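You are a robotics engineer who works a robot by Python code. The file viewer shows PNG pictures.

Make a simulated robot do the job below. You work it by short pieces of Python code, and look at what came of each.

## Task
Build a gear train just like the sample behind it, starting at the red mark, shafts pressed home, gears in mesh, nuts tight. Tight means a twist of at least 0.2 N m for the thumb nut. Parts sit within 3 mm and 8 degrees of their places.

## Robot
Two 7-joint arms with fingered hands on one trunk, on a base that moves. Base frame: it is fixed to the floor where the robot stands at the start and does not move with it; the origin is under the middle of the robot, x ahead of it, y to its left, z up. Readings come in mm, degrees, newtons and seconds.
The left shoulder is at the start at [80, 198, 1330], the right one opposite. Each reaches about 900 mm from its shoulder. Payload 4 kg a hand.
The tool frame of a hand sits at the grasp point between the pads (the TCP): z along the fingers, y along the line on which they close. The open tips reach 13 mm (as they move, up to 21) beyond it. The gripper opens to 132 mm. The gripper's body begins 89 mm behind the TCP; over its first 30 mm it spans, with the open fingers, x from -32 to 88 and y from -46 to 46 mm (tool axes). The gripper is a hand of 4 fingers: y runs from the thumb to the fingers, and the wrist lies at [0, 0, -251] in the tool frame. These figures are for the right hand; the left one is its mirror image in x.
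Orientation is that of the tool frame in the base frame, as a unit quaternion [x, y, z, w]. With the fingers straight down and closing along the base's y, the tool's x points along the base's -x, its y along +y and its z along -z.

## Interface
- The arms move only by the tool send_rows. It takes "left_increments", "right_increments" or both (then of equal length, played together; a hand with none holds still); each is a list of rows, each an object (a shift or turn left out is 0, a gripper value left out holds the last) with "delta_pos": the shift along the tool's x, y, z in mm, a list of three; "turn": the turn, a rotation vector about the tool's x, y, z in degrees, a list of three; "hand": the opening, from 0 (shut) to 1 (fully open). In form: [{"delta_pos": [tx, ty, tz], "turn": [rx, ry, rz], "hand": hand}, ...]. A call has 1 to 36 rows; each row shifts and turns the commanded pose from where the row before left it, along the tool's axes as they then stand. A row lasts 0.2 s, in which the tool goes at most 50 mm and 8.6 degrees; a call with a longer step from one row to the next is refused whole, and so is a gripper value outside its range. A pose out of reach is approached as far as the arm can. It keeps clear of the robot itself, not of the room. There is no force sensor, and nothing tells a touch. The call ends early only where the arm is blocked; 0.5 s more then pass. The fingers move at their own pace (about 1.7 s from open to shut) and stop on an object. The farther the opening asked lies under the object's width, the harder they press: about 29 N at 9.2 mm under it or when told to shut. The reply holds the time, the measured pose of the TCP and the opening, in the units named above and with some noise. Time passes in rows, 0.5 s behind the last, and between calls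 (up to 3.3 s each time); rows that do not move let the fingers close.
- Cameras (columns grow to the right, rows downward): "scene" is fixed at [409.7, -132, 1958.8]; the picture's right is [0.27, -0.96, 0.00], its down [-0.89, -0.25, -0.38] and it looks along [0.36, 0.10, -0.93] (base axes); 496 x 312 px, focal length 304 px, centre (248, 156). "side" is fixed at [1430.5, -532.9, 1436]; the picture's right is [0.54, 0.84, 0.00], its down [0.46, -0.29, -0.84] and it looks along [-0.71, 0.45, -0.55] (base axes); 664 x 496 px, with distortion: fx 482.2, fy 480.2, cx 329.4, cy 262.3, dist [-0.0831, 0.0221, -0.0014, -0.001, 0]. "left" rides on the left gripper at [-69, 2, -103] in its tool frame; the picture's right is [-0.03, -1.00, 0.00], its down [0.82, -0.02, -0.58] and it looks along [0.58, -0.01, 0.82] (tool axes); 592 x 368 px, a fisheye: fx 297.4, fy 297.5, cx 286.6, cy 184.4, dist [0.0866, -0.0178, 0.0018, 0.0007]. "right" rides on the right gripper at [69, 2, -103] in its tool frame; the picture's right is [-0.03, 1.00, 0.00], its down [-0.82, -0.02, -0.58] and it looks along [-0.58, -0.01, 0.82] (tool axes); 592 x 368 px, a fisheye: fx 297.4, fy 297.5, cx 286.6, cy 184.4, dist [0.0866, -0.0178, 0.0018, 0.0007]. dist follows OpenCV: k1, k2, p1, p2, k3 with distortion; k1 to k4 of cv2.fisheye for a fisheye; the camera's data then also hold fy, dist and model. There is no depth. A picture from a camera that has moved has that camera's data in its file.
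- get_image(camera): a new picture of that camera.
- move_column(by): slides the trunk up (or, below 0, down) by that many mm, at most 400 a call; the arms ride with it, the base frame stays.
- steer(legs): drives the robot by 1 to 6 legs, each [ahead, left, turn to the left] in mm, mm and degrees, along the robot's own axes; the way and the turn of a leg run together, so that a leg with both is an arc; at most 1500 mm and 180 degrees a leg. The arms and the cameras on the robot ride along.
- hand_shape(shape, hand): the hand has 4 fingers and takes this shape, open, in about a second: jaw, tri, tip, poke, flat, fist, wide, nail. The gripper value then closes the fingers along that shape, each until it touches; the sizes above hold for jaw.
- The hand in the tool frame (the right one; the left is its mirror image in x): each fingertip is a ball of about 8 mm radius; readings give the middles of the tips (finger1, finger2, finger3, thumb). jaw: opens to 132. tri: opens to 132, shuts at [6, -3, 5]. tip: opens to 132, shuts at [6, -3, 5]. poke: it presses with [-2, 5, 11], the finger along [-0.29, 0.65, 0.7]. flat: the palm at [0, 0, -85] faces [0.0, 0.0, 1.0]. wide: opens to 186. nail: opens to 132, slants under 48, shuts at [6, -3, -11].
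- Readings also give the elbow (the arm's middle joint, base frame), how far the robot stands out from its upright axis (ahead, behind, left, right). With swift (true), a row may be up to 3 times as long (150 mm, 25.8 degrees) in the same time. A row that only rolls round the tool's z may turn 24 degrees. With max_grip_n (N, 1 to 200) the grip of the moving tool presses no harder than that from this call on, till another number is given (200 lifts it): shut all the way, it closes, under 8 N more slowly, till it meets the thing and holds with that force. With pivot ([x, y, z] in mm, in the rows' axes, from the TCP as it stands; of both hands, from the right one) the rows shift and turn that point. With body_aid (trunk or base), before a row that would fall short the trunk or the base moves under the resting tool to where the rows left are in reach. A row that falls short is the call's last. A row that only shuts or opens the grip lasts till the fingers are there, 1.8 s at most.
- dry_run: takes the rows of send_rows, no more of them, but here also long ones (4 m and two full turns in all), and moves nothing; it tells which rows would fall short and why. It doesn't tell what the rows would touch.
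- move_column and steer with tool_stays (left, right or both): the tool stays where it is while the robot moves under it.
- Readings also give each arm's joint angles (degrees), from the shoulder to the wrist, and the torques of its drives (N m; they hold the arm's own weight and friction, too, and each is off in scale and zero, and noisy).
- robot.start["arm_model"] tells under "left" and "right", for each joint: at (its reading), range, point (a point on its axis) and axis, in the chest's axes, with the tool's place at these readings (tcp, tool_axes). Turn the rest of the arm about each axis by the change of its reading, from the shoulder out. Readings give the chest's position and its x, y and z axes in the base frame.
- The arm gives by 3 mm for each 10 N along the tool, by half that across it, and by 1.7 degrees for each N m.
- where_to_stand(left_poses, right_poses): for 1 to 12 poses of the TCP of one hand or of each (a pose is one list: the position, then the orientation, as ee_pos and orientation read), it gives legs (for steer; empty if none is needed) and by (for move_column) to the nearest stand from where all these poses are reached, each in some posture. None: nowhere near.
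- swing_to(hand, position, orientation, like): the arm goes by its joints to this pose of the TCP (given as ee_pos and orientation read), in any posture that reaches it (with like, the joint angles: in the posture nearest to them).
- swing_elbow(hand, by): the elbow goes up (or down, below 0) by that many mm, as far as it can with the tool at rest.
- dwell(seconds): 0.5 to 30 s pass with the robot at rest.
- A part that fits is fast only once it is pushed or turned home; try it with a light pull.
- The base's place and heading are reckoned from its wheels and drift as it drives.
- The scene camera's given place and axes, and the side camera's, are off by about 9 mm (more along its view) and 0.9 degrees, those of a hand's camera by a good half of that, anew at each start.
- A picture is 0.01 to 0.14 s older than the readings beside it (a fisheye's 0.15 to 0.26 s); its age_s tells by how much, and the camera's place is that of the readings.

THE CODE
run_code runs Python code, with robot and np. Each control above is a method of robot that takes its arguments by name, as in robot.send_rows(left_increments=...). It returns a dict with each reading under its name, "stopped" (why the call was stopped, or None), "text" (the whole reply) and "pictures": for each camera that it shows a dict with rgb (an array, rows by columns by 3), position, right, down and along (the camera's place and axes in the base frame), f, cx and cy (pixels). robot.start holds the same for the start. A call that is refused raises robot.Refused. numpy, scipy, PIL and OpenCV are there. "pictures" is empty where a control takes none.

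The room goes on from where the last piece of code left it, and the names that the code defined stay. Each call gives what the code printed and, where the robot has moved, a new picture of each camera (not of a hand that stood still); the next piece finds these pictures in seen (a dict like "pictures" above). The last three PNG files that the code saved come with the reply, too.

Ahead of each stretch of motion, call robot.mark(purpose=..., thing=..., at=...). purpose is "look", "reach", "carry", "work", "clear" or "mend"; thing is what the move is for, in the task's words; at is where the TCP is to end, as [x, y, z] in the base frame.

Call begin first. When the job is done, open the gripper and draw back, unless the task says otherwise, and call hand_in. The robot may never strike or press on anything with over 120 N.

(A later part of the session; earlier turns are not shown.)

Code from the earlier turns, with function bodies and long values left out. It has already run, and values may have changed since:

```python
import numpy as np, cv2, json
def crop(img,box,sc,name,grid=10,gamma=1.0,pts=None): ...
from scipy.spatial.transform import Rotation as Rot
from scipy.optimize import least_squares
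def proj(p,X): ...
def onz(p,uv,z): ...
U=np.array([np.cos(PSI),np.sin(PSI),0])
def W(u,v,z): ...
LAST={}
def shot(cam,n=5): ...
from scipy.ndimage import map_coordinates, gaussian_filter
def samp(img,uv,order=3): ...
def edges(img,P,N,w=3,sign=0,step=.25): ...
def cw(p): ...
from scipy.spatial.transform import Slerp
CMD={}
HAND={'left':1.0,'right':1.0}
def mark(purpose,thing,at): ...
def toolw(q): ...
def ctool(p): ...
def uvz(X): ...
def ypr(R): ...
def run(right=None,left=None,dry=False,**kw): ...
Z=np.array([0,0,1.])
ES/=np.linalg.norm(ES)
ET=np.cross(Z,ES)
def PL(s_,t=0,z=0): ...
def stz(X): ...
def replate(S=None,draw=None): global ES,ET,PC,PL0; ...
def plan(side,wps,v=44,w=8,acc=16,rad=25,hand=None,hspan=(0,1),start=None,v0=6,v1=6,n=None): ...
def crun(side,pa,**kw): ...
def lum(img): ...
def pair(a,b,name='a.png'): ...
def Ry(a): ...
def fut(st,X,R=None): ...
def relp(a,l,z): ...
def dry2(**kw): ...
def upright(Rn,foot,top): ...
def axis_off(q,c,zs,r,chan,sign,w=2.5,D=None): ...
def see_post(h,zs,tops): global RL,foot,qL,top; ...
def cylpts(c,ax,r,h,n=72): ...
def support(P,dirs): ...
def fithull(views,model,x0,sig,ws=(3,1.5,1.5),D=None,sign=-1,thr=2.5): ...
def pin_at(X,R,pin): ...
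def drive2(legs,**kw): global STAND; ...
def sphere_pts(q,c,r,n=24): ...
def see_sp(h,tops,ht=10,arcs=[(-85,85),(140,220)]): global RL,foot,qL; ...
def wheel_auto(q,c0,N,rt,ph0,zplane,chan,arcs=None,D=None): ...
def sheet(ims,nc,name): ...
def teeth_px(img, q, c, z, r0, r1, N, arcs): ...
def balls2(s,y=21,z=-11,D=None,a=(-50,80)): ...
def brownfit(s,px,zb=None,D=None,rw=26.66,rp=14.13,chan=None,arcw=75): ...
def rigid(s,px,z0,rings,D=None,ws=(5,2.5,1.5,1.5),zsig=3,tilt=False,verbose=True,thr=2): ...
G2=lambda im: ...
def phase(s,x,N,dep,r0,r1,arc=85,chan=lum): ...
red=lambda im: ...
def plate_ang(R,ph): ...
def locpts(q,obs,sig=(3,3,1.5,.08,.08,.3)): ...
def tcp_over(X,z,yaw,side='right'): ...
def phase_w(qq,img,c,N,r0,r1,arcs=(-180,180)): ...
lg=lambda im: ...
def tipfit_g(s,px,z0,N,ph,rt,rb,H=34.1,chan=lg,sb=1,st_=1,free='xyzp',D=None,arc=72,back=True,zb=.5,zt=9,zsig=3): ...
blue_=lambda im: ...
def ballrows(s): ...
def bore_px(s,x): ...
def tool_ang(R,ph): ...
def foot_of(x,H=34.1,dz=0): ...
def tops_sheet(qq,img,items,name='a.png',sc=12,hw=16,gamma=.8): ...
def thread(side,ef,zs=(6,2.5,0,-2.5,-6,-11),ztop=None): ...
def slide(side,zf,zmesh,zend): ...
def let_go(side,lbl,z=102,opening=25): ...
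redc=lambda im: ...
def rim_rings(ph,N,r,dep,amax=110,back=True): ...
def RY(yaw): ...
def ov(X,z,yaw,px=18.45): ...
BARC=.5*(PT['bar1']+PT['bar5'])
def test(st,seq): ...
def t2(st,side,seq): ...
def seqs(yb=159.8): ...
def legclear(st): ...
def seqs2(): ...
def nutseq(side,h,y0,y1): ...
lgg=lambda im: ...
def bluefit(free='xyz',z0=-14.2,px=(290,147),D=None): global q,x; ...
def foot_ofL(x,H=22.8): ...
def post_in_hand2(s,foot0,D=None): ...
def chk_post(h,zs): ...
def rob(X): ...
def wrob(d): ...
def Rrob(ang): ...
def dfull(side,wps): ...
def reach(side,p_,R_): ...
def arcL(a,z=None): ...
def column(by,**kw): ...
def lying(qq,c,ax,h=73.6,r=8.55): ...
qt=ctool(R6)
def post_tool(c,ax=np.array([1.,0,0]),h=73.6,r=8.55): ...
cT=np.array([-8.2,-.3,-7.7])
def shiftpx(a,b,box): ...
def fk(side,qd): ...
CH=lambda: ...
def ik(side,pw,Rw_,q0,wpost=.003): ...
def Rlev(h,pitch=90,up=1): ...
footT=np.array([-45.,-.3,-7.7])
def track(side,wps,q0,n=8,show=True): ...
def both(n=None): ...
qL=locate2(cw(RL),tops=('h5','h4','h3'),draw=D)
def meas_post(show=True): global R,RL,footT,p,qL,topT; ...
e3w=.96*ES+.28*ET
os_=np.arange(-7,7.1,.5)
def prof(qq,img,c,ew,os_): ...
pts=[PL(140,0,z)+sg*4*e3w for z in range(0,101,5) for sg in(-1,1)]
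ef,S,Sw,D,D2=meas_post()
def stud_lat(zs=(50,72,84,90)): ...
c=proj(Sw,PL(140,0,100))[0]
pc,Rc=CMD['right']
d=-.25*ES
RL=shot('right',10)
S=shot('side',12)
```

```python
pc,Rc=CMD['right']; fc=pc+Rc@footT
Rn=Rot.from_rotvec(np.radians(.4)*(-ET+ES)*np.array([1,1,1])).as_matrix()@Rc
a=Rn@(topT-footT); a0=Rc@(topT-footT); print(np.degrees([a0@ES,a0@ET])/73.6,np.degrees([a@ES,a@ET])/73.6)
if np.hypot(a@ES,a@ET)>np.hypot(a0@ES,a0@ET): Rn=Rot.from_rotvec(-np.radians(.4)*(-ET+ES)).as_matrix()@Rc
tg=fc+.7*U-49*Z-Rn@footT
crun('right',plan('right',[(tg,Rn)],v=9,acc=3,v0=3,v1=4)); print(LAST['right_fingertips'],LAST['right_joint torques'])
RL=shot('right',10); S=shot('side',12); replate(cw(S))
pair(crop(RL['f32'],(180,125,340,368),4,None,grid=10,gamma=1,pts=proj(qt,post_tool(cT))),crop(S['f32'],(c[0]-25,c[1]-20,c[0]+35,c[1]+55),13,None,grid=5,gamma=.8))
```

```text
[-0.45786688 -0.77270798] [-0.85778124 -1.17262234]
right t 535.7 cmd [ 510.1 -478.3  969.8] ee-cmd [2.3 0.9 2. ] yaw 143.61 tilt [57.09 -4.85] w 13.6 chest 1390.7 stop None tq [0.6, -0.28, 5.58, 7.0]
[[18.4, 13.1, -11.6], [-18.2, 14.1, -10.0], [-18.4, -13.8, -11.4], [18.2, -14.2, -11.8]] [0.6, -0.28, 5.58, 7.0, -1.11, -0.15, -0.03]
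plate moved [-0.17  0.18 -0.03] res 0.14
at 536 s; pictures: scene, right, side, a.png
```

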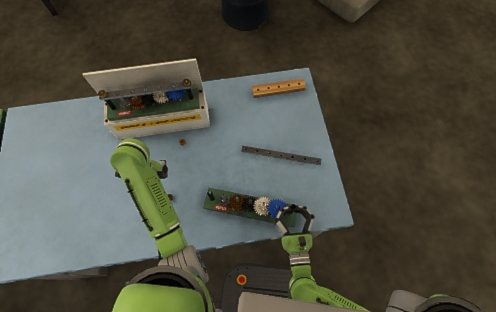

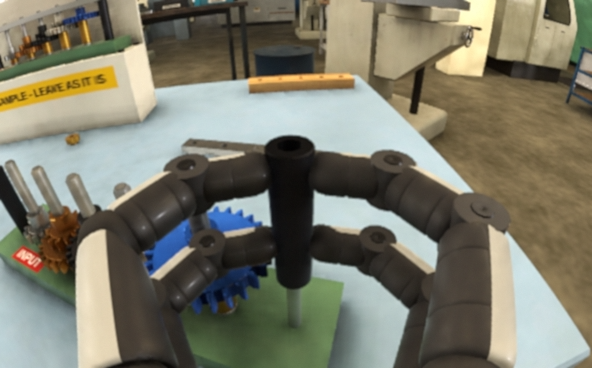

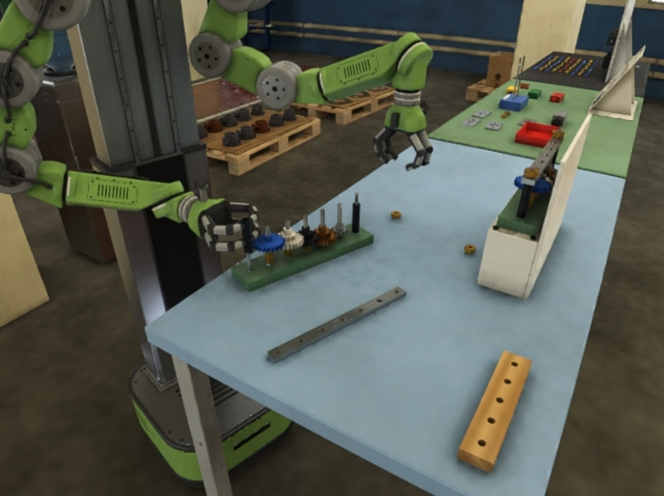

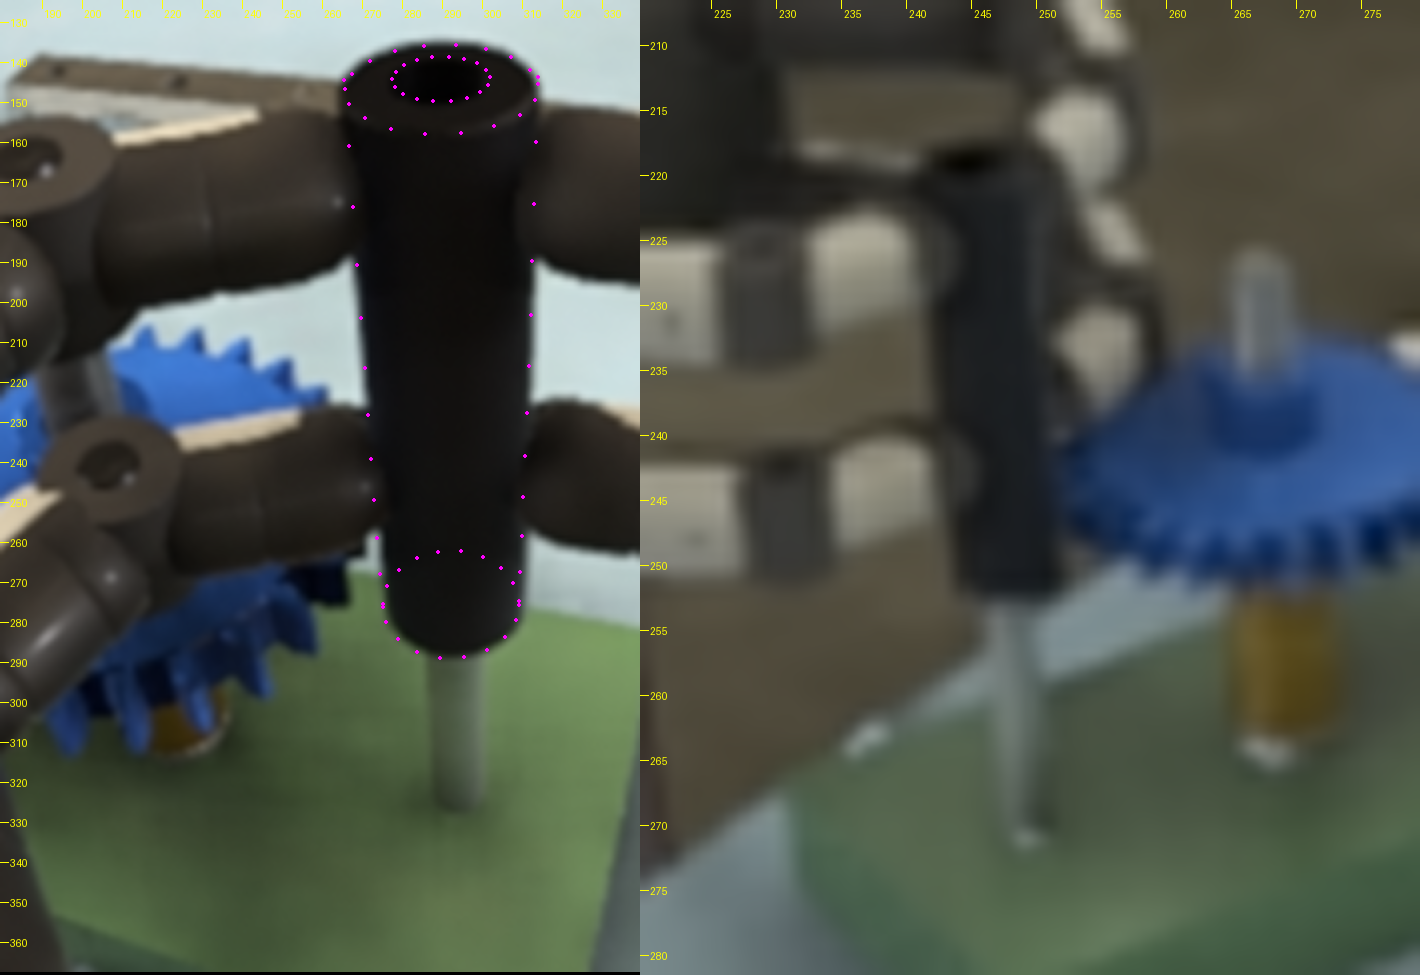

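```python
pc,Rc=CMD['right']
Rb=RY(94); hovB=np.r_[BARC[:2]-3*U[:2],895]
mid=Rlev(-30,55); mid2=Slerp([0,1],Rot.from_matrix([mid,Rb]))(.6).as_matrix()
wps=[(pc+58*Z,Rc,20),(W(600,-470,1040),mid),(W(700,-458,985),mid2),(np.r_[hovB[:2],930],Rb),(hovB,Rb,14)]
HAND['right']=27/132
pa=[(pc,Rc,27/132),(pc,Rc,None)]+plan('right',wps,v=36,acc=10,w=8,rad=35,v0=6,v1=5,hand=36/132,hspan=(.35,.8))
print(len(pa),[stz(p_).round(0).tolist() for p_,_,_ in pa])
track('right',[w[:2] for w in wps],LAST['right_joint angles'])
print(run(right=pa,dry=True))
```

```text
27 [[139.0, 8.0, 88.0], [139.0, 8.0, 88.0], [139.0, 8.0, 99.0], [139.0, 8.0, 117.0], [137.0, 12.0, 136.0], [134.0, 20.0, 144.0], [129.0, 29.0, 148.0], [122.0, 43.0, 151.0], [114.0, 58.0, 153.0], [107.0, 73.0, 154.0], [100.0, 87.0, 153.0], [93.0, 100.0, 149.0], [86.0, 112.0, 144.0], [80.0, 124.0, 136.0], [73.0, 137.0, 129.0], [67.0, 149.0, 121.0], [60.0, 161.0, 113.0], [54.0, 172.0, 105.0], [49.0, 182.0, 95.0], [44.0, 191.0, 85.0], [39.0, 200.0, 73.0], [35.0, 208.0, 63.0], [33.0, 213.0, 55.0], [32.0, 215.0, 49.0], [30.0, 219.0, 36.0], [29.0, 220.0, 23.0], [29.0, 220.0, 13.0]]
   [-66. -46.  17. 110.  67.  66.  -7.] 0.0 max [67. 67.  7.]
   [-53. -25.  43.  97.  97. 106. -66.] 0.0 max [ 97. 106.  66.]
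   [-37.  17.  32.  61. 110. 129. -41.] 0.0 max [110. 129.  64.]
   [-26.  43.   9.  42. 141. 116.  -7.] 0.0 max [141. 129.  37.]
   [-26.  46.   3.  38. 146. 106.  -2.] 0.0 max [146. 115.   7.]
every row is in reach
at 536 s; pictures: scene, side
```

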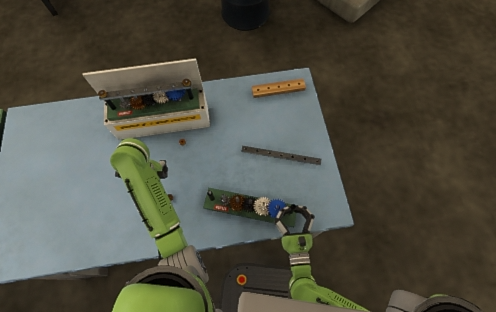

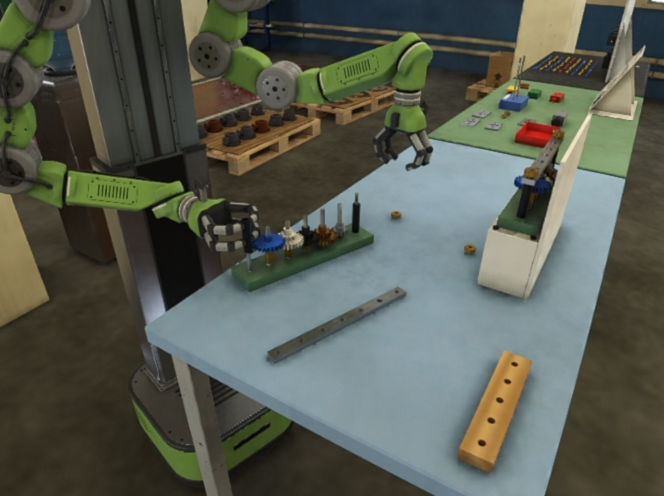

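```python
mark('clear','second post',pc+56*Z)
crun('right',[(pc,Rc,27/132),(pc,Rc,None)]+plan('right',[(pc+56*Z,Rc)],v=22,v0=6,v1=10))
S=shot('side',10); RL=shot('right',6)
pair(crop(RL['f32'],(180,200,340,368),4,None,grid=10,gamma=1),crop(S['f32'],(c[0]-25,c[1]-20,c[0]+35,c[1]+55),10,None,grid=5,gamma=.8,pts=proj(cw(S),np.array([PL(140,0,z) for z in(0,73.6,100)]))))
```

```text
right t 538.3 cmd [ 510.1 -478.3 1025.8] ee-cmd [3.1 0.7 1.3] yaw 162.00 tilt [57.08 -4.93] w 26.4 chest 1390.7 stop None tq [0.3, -0.81, 4.97, 6.35]
at 538 s; pictures: scene, right, side, a.png
```

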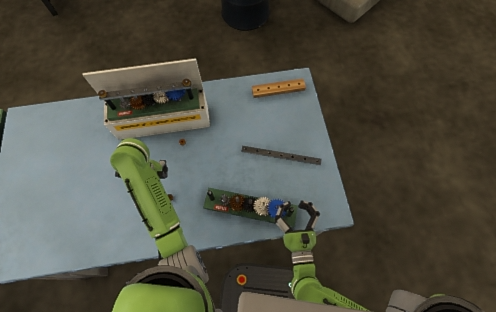

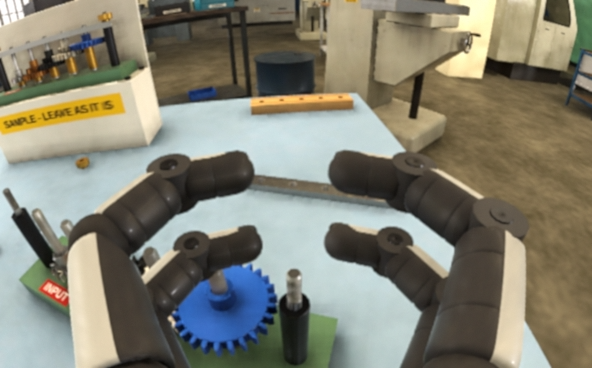

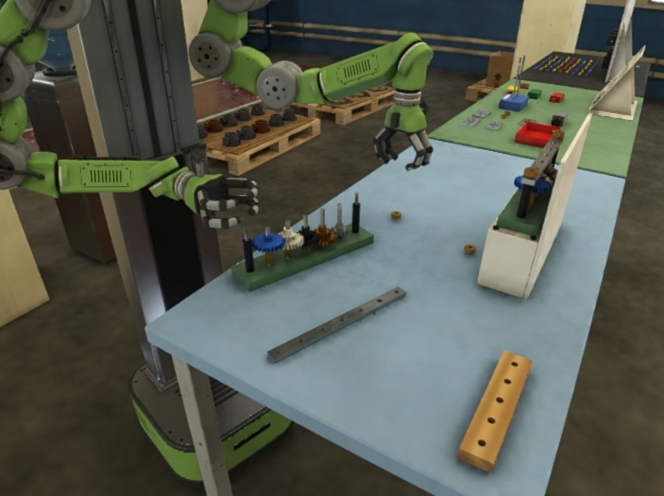

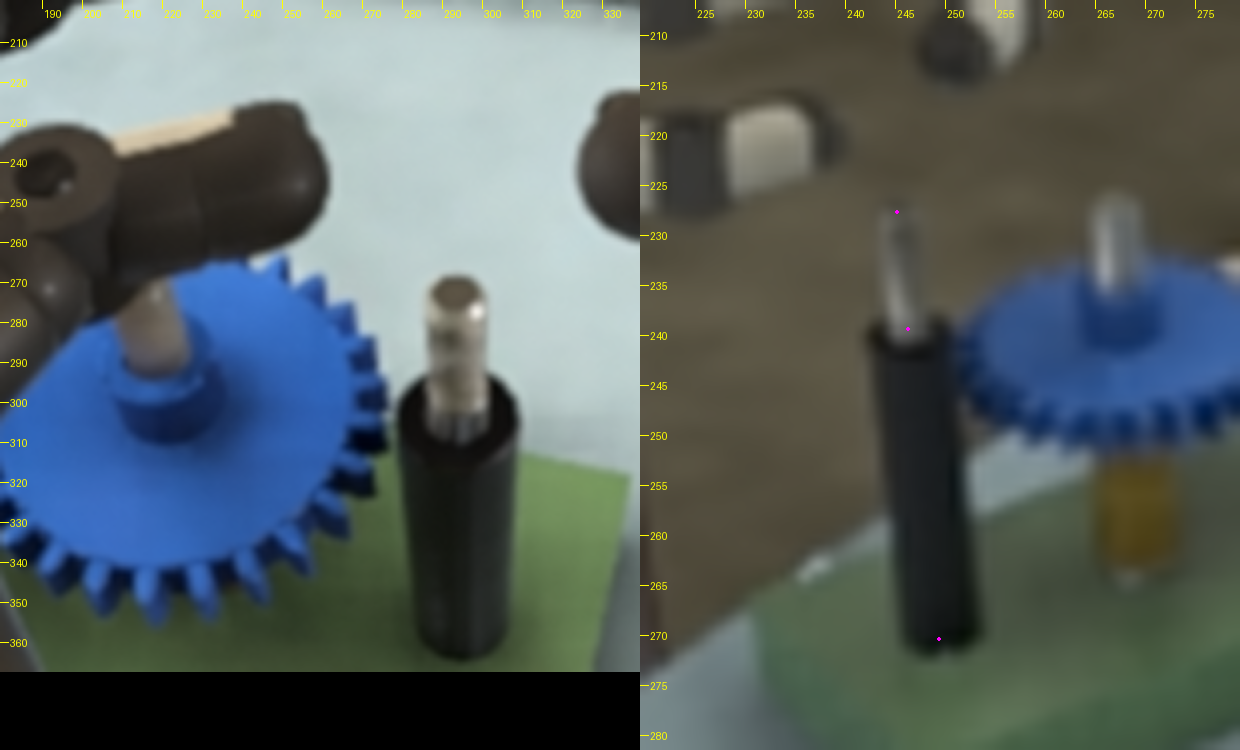

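```python
Rs=shot('right',16); crop(Rs['f32'],(0,0,160,110),9,'b.png',grid=10,gamma=.9)
pa=plan('right',wps[1:],v=36,acc=10,w=8,rad=35,v0=8,v1=5,hand=38/132,hspan=(.3,.8))
print([stz(p_).round(0).tolist() for p_,_,_ in pa[:8]])
mark('reach','bar',np.r_[BARC[:2],858])
crun('right',pa)
RL=shot('right',10); qL=cw(RL); p,R=toolw(qL); print(uvz(p),LAST['right_fingertips'],LAST['right_joint angles'])
crop(RL['f32'],(220,0,360,368),4,'a.png',grid=10,gamma=.9)
```

```text
[[137.0, 13.0, 145.0], [132.0, 22.0, 146.0], [126.0, 35.0, 149.0], [119.0, 50.0, 151.0], [111.0, 64.0, 154.0], [104.0, 78.0, 154.0], [97.0, 92.0, 152.0], [91.0, 104.0, 148.0]]
right t 543.8 cmd [ 746.9 -453.2  895. ] ee-cmd [ 1.6  0.8 -0.1] yaw 94.15 tilt [-0.04  0.11] w 35.8 chest 1390.6 stop None tq [0.87, 19.02, 13.06, 6.37]
[ 748.6 -453.1  897.2] [[17.5, 26.2, -10.3], [-17.8, 26.7, -10.9], [-18.2, -25.2, -10.3], [18.7, -26.6, -9.8]] [-25.7, 45.9, 3.4, 39.3, 145.7, 107.5, -2.8]
at 544 s; pictures: scene, right, side, b.png, a.png
```

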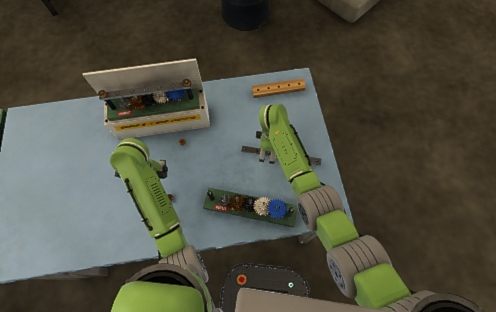

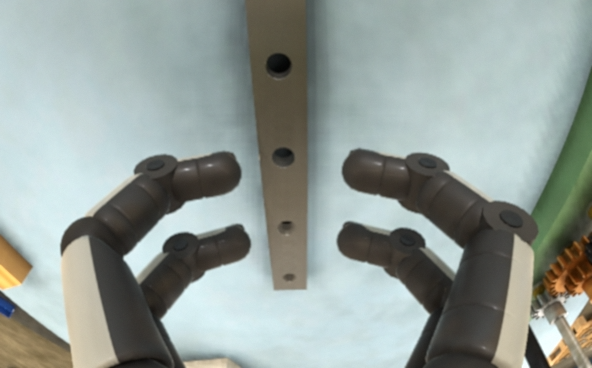

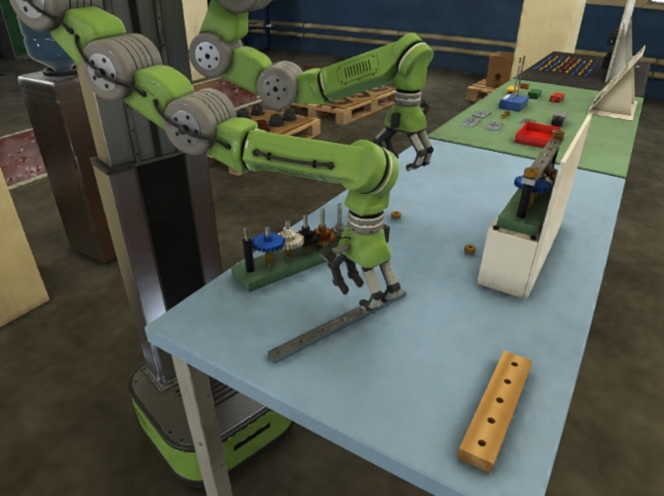

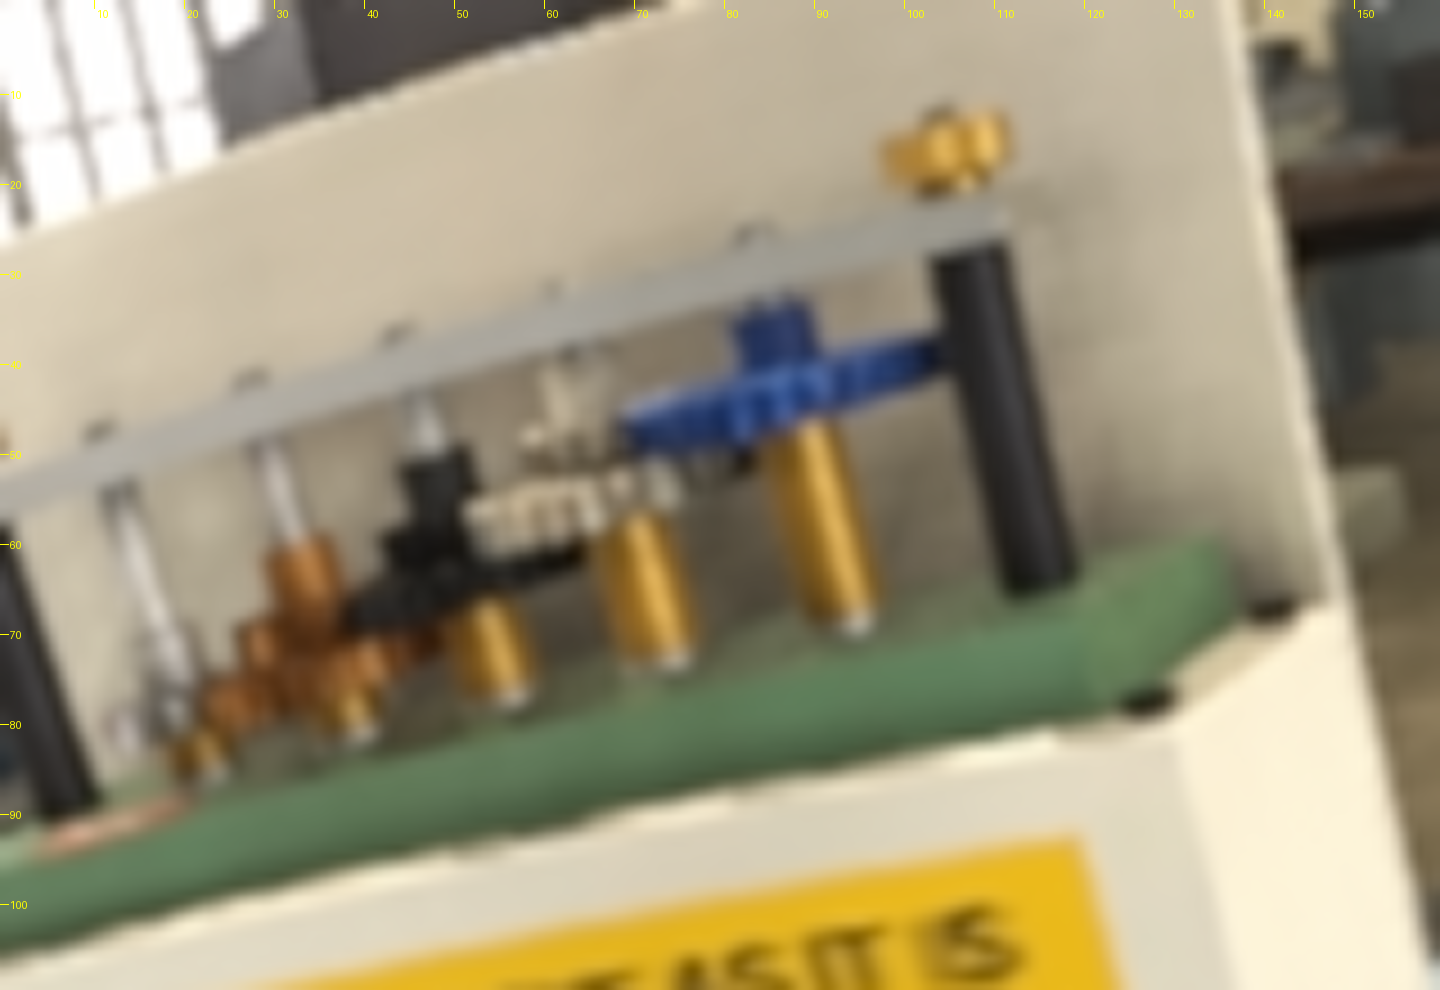

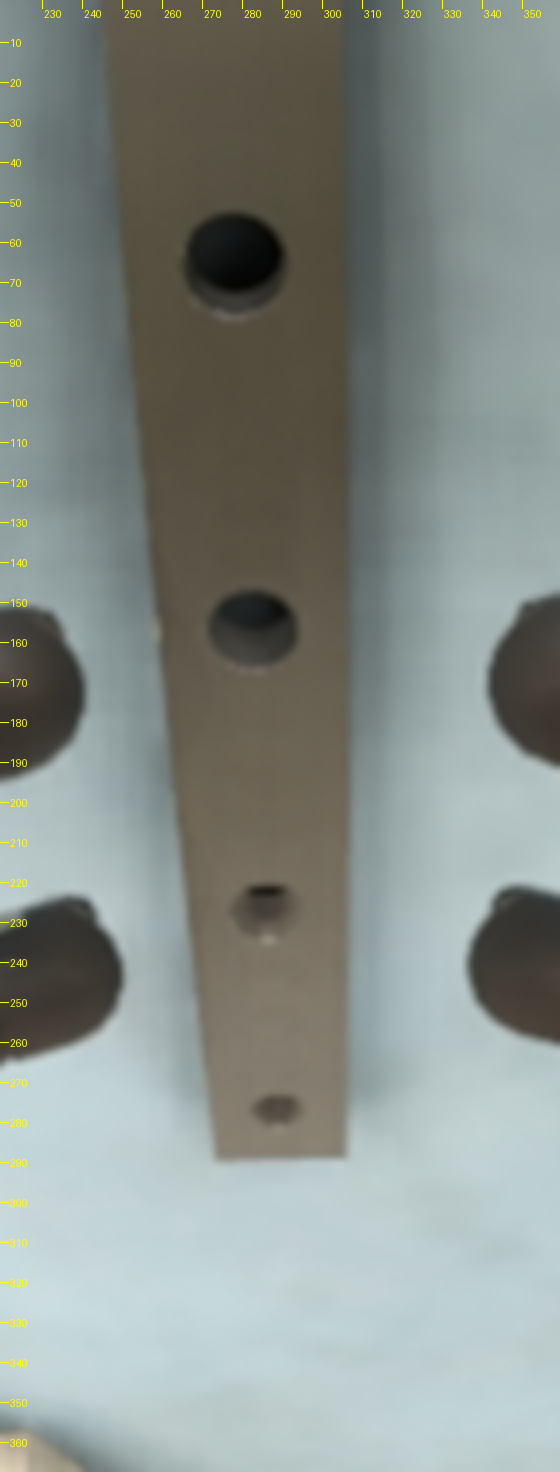

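```python
for px in((278.2,66),(282.7,156.7),(285.8,227.3),(288.7,276.7),(273,289.5),(306.3,289),(246,10),(305.5,10)):
    Xx=np.ravel(onz(qL,np.array([px]),870)); print(px,uvz(Xx),(R.T@(Xx-p)).round(1))
S=shot('side',12); Sw=cw(S)
for px in((277.3,352),(300.5,340.3),(322.3,329.2),(341.7,319.3),(360.3,309.8),(379,300.2),(396.3,291.2)): print(px,uvz(np.ravel(onz(Sw,np.array([px]),870))))
```

```text
(278.2, 66) [ 735.1 -499.9  870. ] [48.5 -4.4 27.2]
(282.7, 156.7) [ 750.6 -458.   870. ] [ 3.9 -3.8 27.2]
(285.8, 227.3) [ 767.4 -413.6  870. ] [-43.6  -3.4  27.1]
(288.7, 276.7) [ 783.6 -369.4  870. ] [-90.7  -2.5  27.1]
(273, 289.5) [ 799.9 -359.6  870. ] [-105.7  -14.2   27.1]
(306.3, 289) [ 777.4 -350.6  870. ] [-105.9   10.    27.1]
(246, 10) [ 737.8 -526.6  870. ] [ 72.5 -16.5  27.2]
(305.5, 10) [ 715.9 -517.3  870. ] [71.7  7.3 27.2]
(277.3, 352) [ 686.9 -629.6  870. ]
(300.5, 340.3) [ 703.3 -585.   870. ]
(322.3, 329.2) [ 719.6 -540.4  870. ]
(341.7, 319.3) [ 734.8 -498.4  870. ]
(360.3, 309.8) [ 750.3 -456.   870. ]
(379, 300.2) [ 766.7 -410.8  870. ]
(396.3, 291.2) [ 782.6 -366.3  870. ]
at 544 s; pictures: none, as the robot has not moved
```

```python
BH=[-140,-92.5,-45,0,45,92.5,140]
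def barfit(s,x0,free='xyzwp',D=None,ws=(5,2,1.5),rb=(4.5,5.25),hw=12.0,verbose=True,sg0=(10,10,3,3,2,.01)):
    """top face of the bar in the tool frame: centre x,y,z, yaw, pitch, roll (deg), half width, hole radii"""
    qt_=ctool(s); img=gaussian_filter(s['f32'],(.4,.4,0)); lm=lum(img); x=np.r_[x0[:6],hw,rb]; x00=x.copy()
    sg=np.r_[sg0,.4,.5,.5]; sg[:6][['xyzwpr'[i] not in free for i in range(6)]]=1e-3
    ls=np.arange(-152,90,3.); a=np.radians(np.arange(0,360,12.))
    def XX(x_,dr=0):
        L=[np.c_[ls,0*ls+sgn*(x_[6]+dr),0*ls] for sgn in(1,-1)]+[np.c_[np.full(9,-155-dr-(x_[6]-12)),np.linspace(-9,9,9),np.zeros(9)]]
        for h_ in BH[:5]: r_=x_[7 if abs(h_)==140 else 8]+dr; L.append(np.c_[h_+r_*np.cos(a),r_*np.sin(a),0*a])
        return x_[:3]+np.concatenate(L)@Rot.from_euler('ZYX',x_[3:6],degrees=True).as_matrix().T
    K=np.r_[np.zeros(len(ls)),np.ones(len(ls)),np.full(9,2),np.repeat(3+np.arange(5),len(a))]
    for w in ws:
        P=proj(qt_,XX(x)); N=proj(qt_,XX(x,.3))-P; T=np.roll(P,-1,0)-np.roll(P,1,0)
        for k in range(8):
            i=np.where(K==k)[0]; T[i]=np.gradient(P[i],axis=0) if k<3 else np.roll(P[i],-1,0)-np.roll(P[i],1,0)
        N2=np.c_[T[:,1],-T[:,0]]; N2*=np.sign((N2*N).sum(1))[:,None]; N=N2/np.linalg.norm(N2,axis=1)[:,None]
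        ok=(P[:,1]>4)&(P[:,1]<362); E=P.copy(); st=np.zeros(len(P)); o=ok&(K<3); E[o],st[o]=edges(lm,P[o],N[o],w=w+.5,sign=BSGN)
        o=ok&(K>=3); E[o],st[o]=edges(lm,P[o],N[o],w=min(w,2.5)+.5,sign=1); ok&=np.where(K<3,st>6,st>2.5)&BMASK(P,K)
        r=least_squares(lambda x_:np.r_[(((proj(qt_,XX(x_))-E)*N).sum(1)/np.where(K<3,.25,.4))[ok],(x_-x00)/sg],x,loss='cauchy',f_scale=1 if w<3 else 4); x=r.x
    e=np.abs(((proj(qt_,XX(x))-E)*N).sum(1))
    if verbose: print('bar',x.round(2),'n',[int((ok&(K==k)).sum()) for k in range(8)],'med',[round(float(np.median(e[ok&(K==k)])),2) if (ok&(K==k)).any() else None for k in range(8)])
    if D is not None: D.extend(proj(qt_,XX(x))[ok])
    return x,np.median(e[ok])
BSGN=1; BMASK=lambda P,K:np.ones(len(P),bool)
D=[]; xb,e=barfit(RL,np.array([48.5,-4.4,27.2,-.7,0,0]),free='xyzw',D=D)
xb2,e=barfit(RL,np.array([48.5,-4.4,27.2,-.7,0,0]),free='xyzwp')
crop(RL['f32'],(220,0,360,310),4,'a.png',grid=10,gamma=.9,pts=D)
```

```text
bar [48.68 -4.3  27.36 -0.84  0.   -0.   12.05  4.1   5.42] n [47, 56, 9, 30, 30, 30, 30, 0] med [0.1, 0.11, 0.11, 0.15, 0.34, 0.11, 0.19, None]
bar [48.84 -4.27 26.79 -0.83  0.19 -0.   12.02  4.11  5.41] n [47, 56, 9, 30, 30, 30, 30, 0] med [0.11, 0.11, 0.07, 0.14, 0.28, 0.18, 0.19, None]
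at 544 s; pictures: a.png
```

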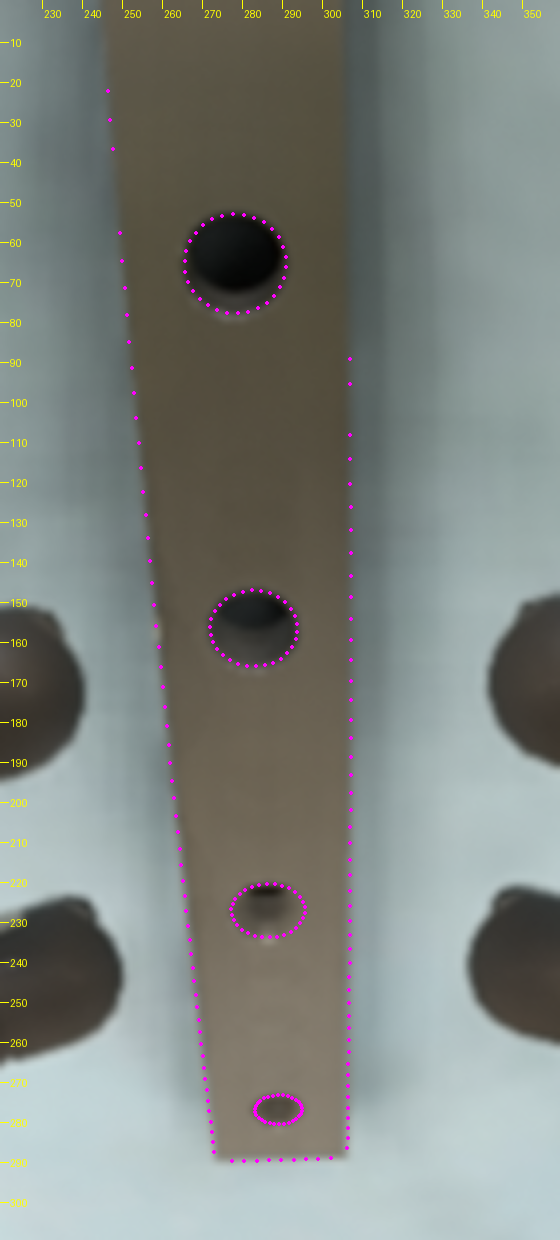

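```python
pc,Rc=CMD['right']; Rn=Rc@Rot.from_euler('z',xb[3],degrees=True).as_matrix()
tg=pc+R@np.array([xb[0],xb[1]-.1,0]); tg[2]=pc[2]-(xb[2]+9.0)
mark('reach','bar',tg-3*Z)
crun('right',plan('right',[(tg+20*Z,Rn),(tg,Rn,8)],v=22,acc=7,rad=12,v0=6,v1=3))
RL=shot('right',10); qL=cw(RL); p,R=toolw(qL); print(uvz(p),LAST['right_fingertips'],LAST['right_joint angles'])
D=[]; xb,e=barfit(RL,np.array([0,0,-9,0,.1,0]),free='xyzw',D=D,rb=(4.15,5.4))
crop(RL['f32'],(200,0,380,350),3,'a.png',grid=10,gamma=.9,pts=D)
```

```text
right t 545.5 cmd [ 733.4 -500.2  858.6] ee-cmd [3.8 1.2 0.3] yaw 94.72 tilt [-0.25  0.03] w 35.8 chest 1390.6 stop None tq [0.58, 17.95, 12.37, 6.34]
[ 735.7 -499.6  860.9] [[17.5, 26.2, -10.3], [-17.8, 26.7, -10.9], [-18.2, -25.2, -10.3], [18.7, -26.6, -9.8]] [-21.2, 41.6, 3.0, 41.2, 147.5, 103.7, -6.0]
bar [-0.6  -0.66 -7.43 -0.35  0.1   0.   11.87  4.3   5.42] n [23, 49, 9, 30, 30, 30, 30, 30] med [0.52, 0.13, 0.1, 0.07, 0.2, 0.33, 0.25, 0.24]
at 546 s; pictures: scene, right, side, a.png
```

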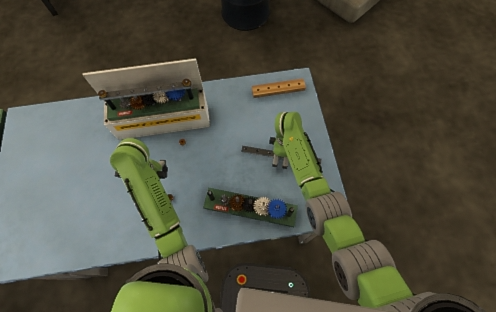

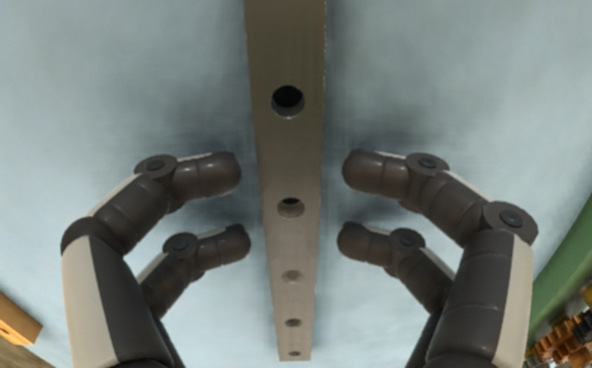

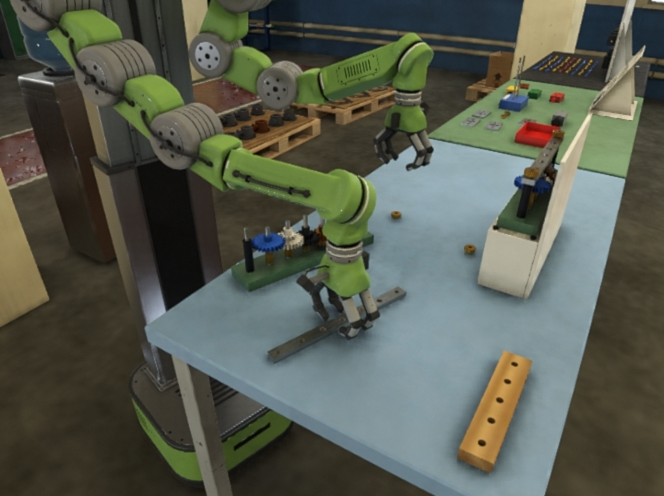

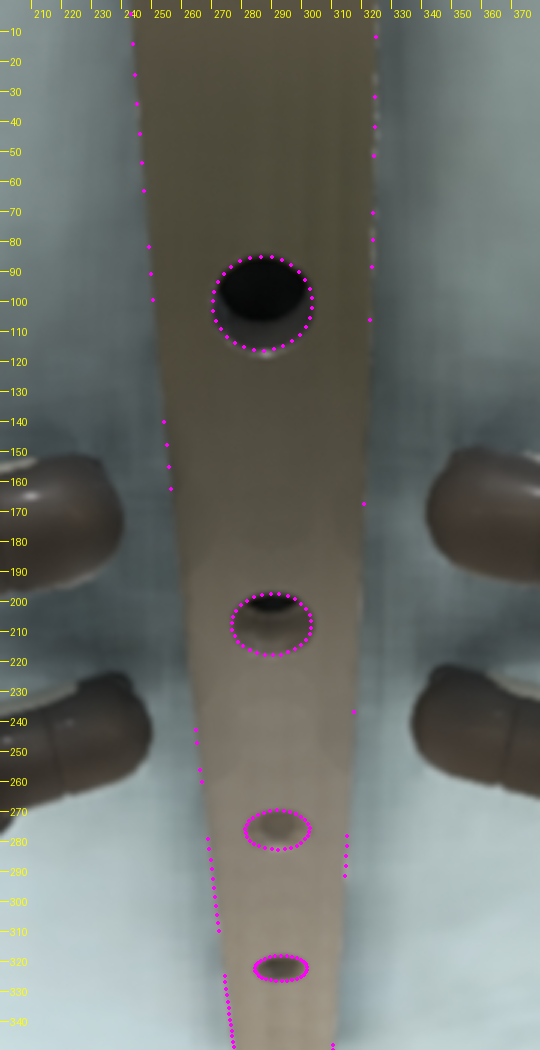

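```python
pc,Rc=CMD['right']; Rn=Rc@Rot.from_euler('z',-.3,degrees=True).as_matrix()
tg=pc+R@np.array([-.6,-.5,0]); tg[2]=pc[2]-5.2
run(right=[((pc+tg)/2,Rn,None),(tg,Rn,None),(tg,Rn,None),(tg,Rn,0.),(tg,Rn,None),(tg,Rn,None)],max_grip_n=8); print(LAST['right_fingertips'])
run(right=[(tg,Rn,0.),(tg,Rn,None),(tg,Rn,None)],max_grip_n=25); print(LAST['right_fingertips'])
RL=shot('right',10); qL=cw(RL); p,R=toolw(qL); print(uvz(p))
def BMASK(P,K): return (K>=2)|~(((P[:,1]>140)&(P[:,1]<205))|((P[:,1]>215)&(P[:,1]<270)))
D=[]; xb,e=barfit(RL,np.array([0,0,-11.5,0,.1,0]),free='xyzwp',D=D,rb=(4.2,5.4))
crop(RL['f32'],(200,0,380,368),3,'a.png',grid=10,gamma=.9,pts=D)
```

```text
right t 547.3 cmd [ 734.1 -499.8  853.4] ee-cmd [2.3 0.8 4.8] yaw 95.21 tilt [-0.15  0.07] w 22.4 chest 1391.2 stop None tq [0.59, 15.77, 9.7, 4.45]
[[17.8, 19.5, -11.2], [-17.9, 19.0, -11.2], [-18.1, -19.0, -11.2], [18.8, -18.8, -11.0]]
right t 548.0 cmd [ 734.1 -499.8  853.4] ee-cmd [3.3 2.4 3.1] yaw 95.21 tilt [-0.11 -0.04] w 19.9 chest 1391.3 stop None tq [0.74, 16.38, 10.4, 4.91]
[[17.9, 16.8, -12.1], [-17.4, 17.0, -12.6], [-17.6, -17.9, -12.6], [18.9, -17.3, -12.0]]
[ 736.6 -497.3  858.1]
bar [  0.45  -0.68 -13.39  -0.09  -0.11   0.    11.95   4.36   5.39] n [22, 43, 0, 21, 30, 30, 29, 30] med [0.41, 0.09, None, 0.11, 0.19, 0.83, 0.41, 0.18]
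at 548 s; pictures: scene, right, side, a.png
```

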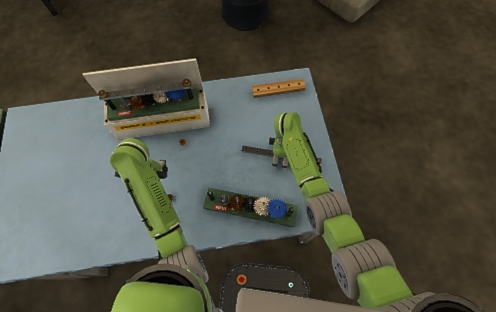

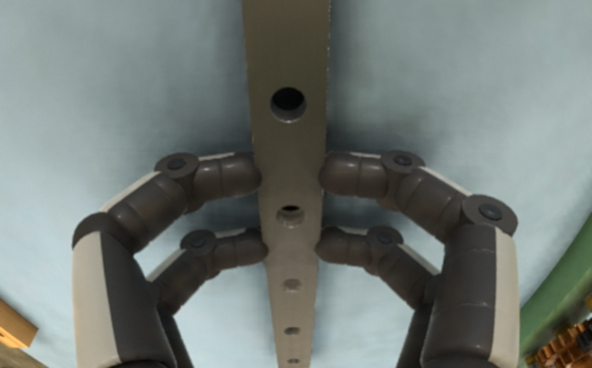

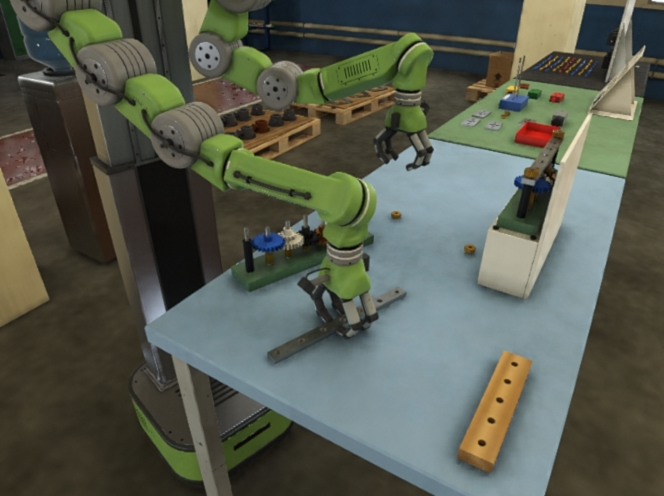

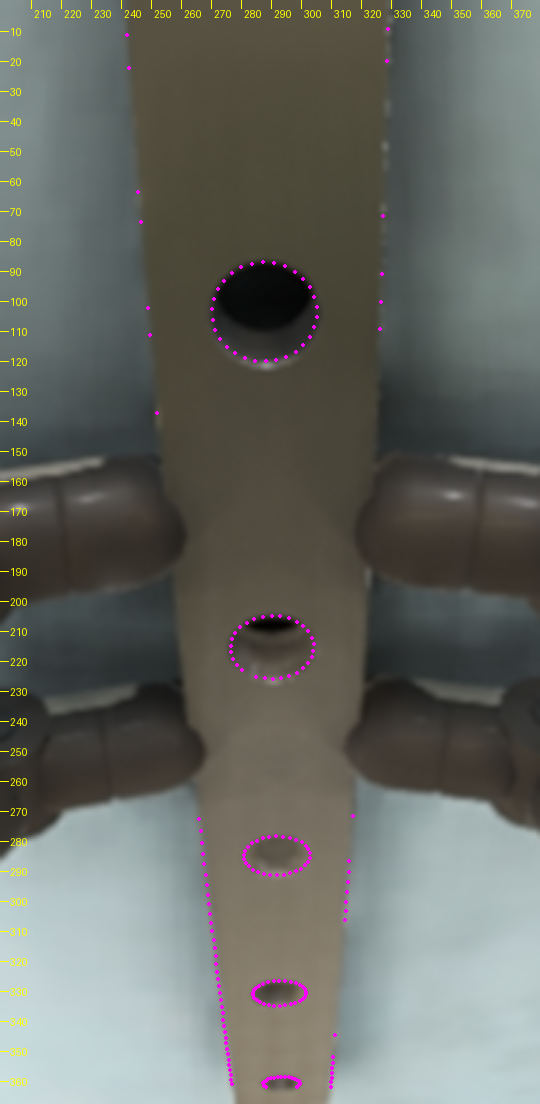

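```python
tg,Rc=CMD['right']
mark('carry','bar',PL(0,0,71))
run(right=[(tg+dz*Z,Rc,None) for dz in(2,5,9,13,17)]); print(LAST['right_fingertips'])
RL=shot('right',10); qL=cw(RL); p,R=toolw(qL); print(uvz(p))
D=[]; xb,e=barfit(RL,xb,free='xyzwp',D=D,rb=(4.3,5.4))
S=shot('side',10)
def barpts(p,R,xb,zoff=0):
    M=Rot.from_euler('ZYX',xb[3:6],degrees=True).as_matrix(); return np.array([p+R@(xb[:3]+M@np.array([a,b,c])) for a in(-155,155) for b in(-12,12) for c in(0,10)])
pair(crop(RL['f32'],(200,0,380,368),2,None,grid=10,gamma=.9,pts=D),crop(S['f32'],(255,265,420,375),7,None,grid=10,gamma=.8,pts=proj(cw(S),barpts(p,R,xb))))
```

```text
right t 549.3 cmd [ 734.1 -499.8  870.4] ee-cmd [2.4 0.1 2.5] yaw 95.21 tilt [-0.25  0.03] w 19.6 chest 1391.4 stop None tq [0.59, 19.19, 12.87, 6.58]
[[17.5, 16.8, -10.6], [-17.4, 17.0, -12.6], [-17.6, -17.9, -12.6], [18.9, -17.3, -12.0]]
[ 734.4 -498.9  872.2]
bar [  1.02  -0.72 -13.05  -0.02  -0.43   0.    11.91   4.43   4.95] n [26, 44, 0, 19, 30, 30, 27, 28] med [0.27, 0.14, None, 0.14, 0.31, 0.52, 0.55, 0.69]
at 549 s; pictures: scene, right, side, a.png
```

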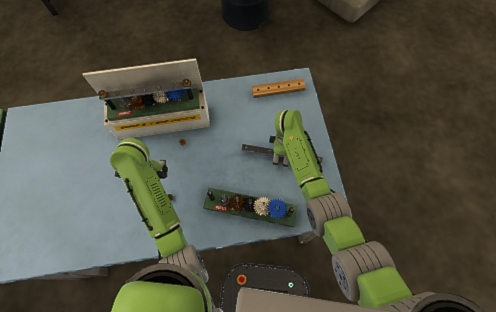

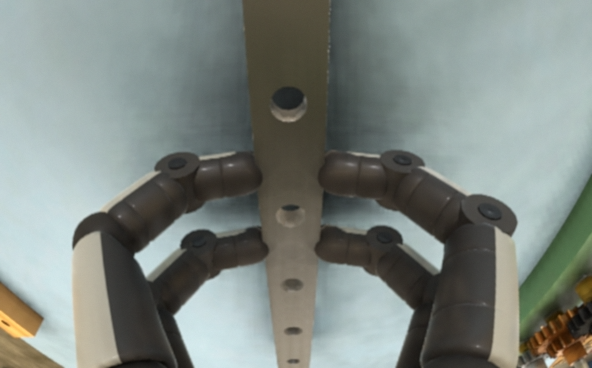

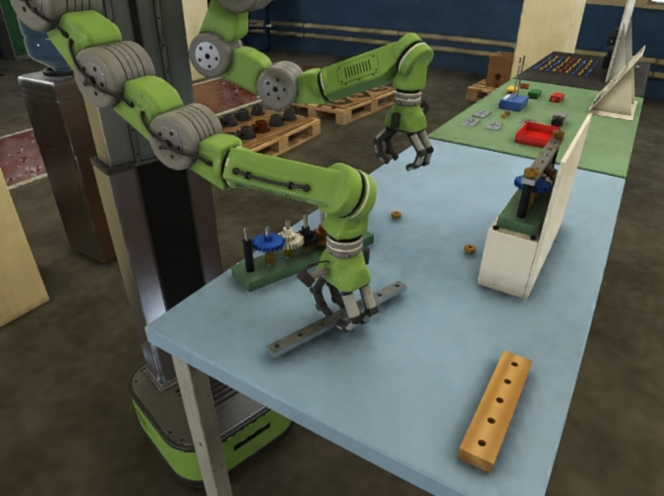

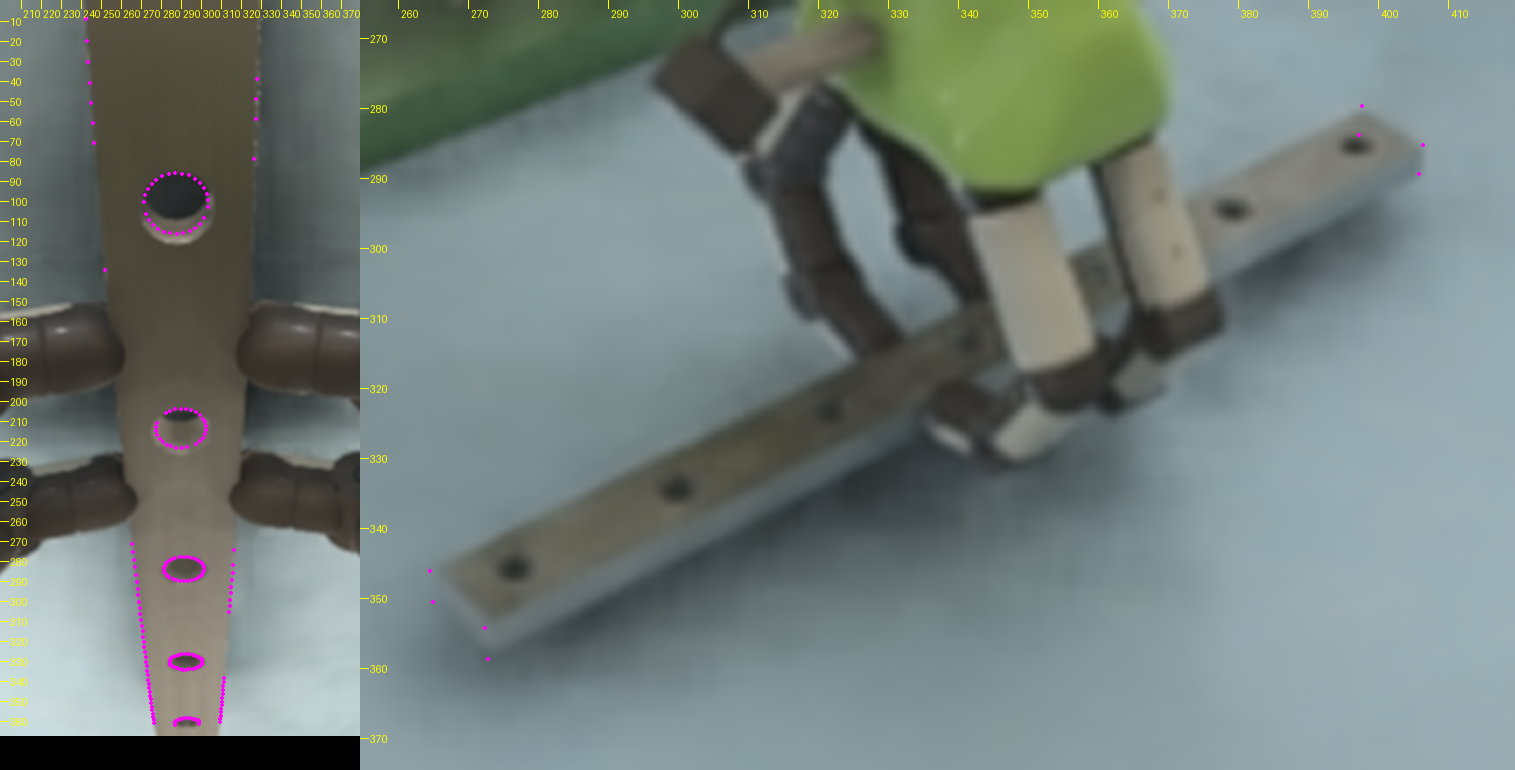

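```python
xb=np.r_[.45,-.7,-13.3,-.05,-.15,0]
Rpl=np.c_[ES,-ET,-Z]; print(np.linalg.det(Rpl),ypr(Rpl))
Mb=Rot.from_euler('ZYX',xb[3:6],degrees=True).as_matrix(); Rg=Rpl@Mb.T
hov=PL(0,0,100+10+9)-Rg@xb[:3]-2.0*U-.5*Z
pc,Rc=CMD['right']
wps=[(np.r_[pc[:2]+(hov[:2]-pc[:2])*.3,hov[2]-10],Rc),(np.r_[pc[:2]+(hov[:2]-pc[:2])*.75,hov[2]+8],Rg),(hov,Rg,14)]
pa=plan('right',wps,v=30,acc=6,rad=50,v0=5,v1=3)
print([stz(p_+R_@xb[:3]+-10*Z).round(0).tolist() for p_,R_,_ in pa])
crun('right',pa); print(LAST['right_fingertips'])
RL=shot('right',12); LL=shot('left',12); S=shot('side',16)
crop(RL['f32'],(160,0,420,368),3,'a.png',grid=10,gamma=.9)
c=proj(cw(S),PL(140,0,100))[0]
pair(crop(LL['f32'],(245,265,315,368),9,None,grid=5,gamma=.7),crop(S['f32'],(c[0]-20,c[1]-25,c[0]+30,c[1]+20),16,None,grid=5,gamma=.8))
```

```text
0.9999999999999998 yaw 93.83 tilt [0. 0.]
[[77.0, 221.0, -2.0], [74.0, 215.0, 9.0], [71.0, 205.0, 24.0], [66.0, 192.0, 44.0], [61.0, 176.0, 68.0], [54.0, 156.0, 88.0], [46.0, 132.0, 101.0], [37.0, 105.0, 108.0], [29.0, 83.0, 111.0], [24.0, 65.0, 113.0], [19.0, 52.0, 114.0], [15.0, 39.0, 114.0], [10.0, 27.0, 112.0], [6.0, 14.0, 111.0], [2.0, 3.0, 109.0], [1.0, -2.0, 108.0]]
right t 552.9 cmd [ 550.9 -344.8  987.1] ee-cmd [1.3 1.9 2.2] yaw 93.99 tilt [-0.29  0.14] w 19.6 chest 1390.5 stop None tq [0.74, 12.03, 13.15, 6.44]
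[[18.1, 15.8, -11.2], [-17.4, 17.0, -12.6], [-17.6, -17.9, -12.6], [18.9, -17.3, -12.0]]
at 553 s; pictures: scene, right, side, a.png
```

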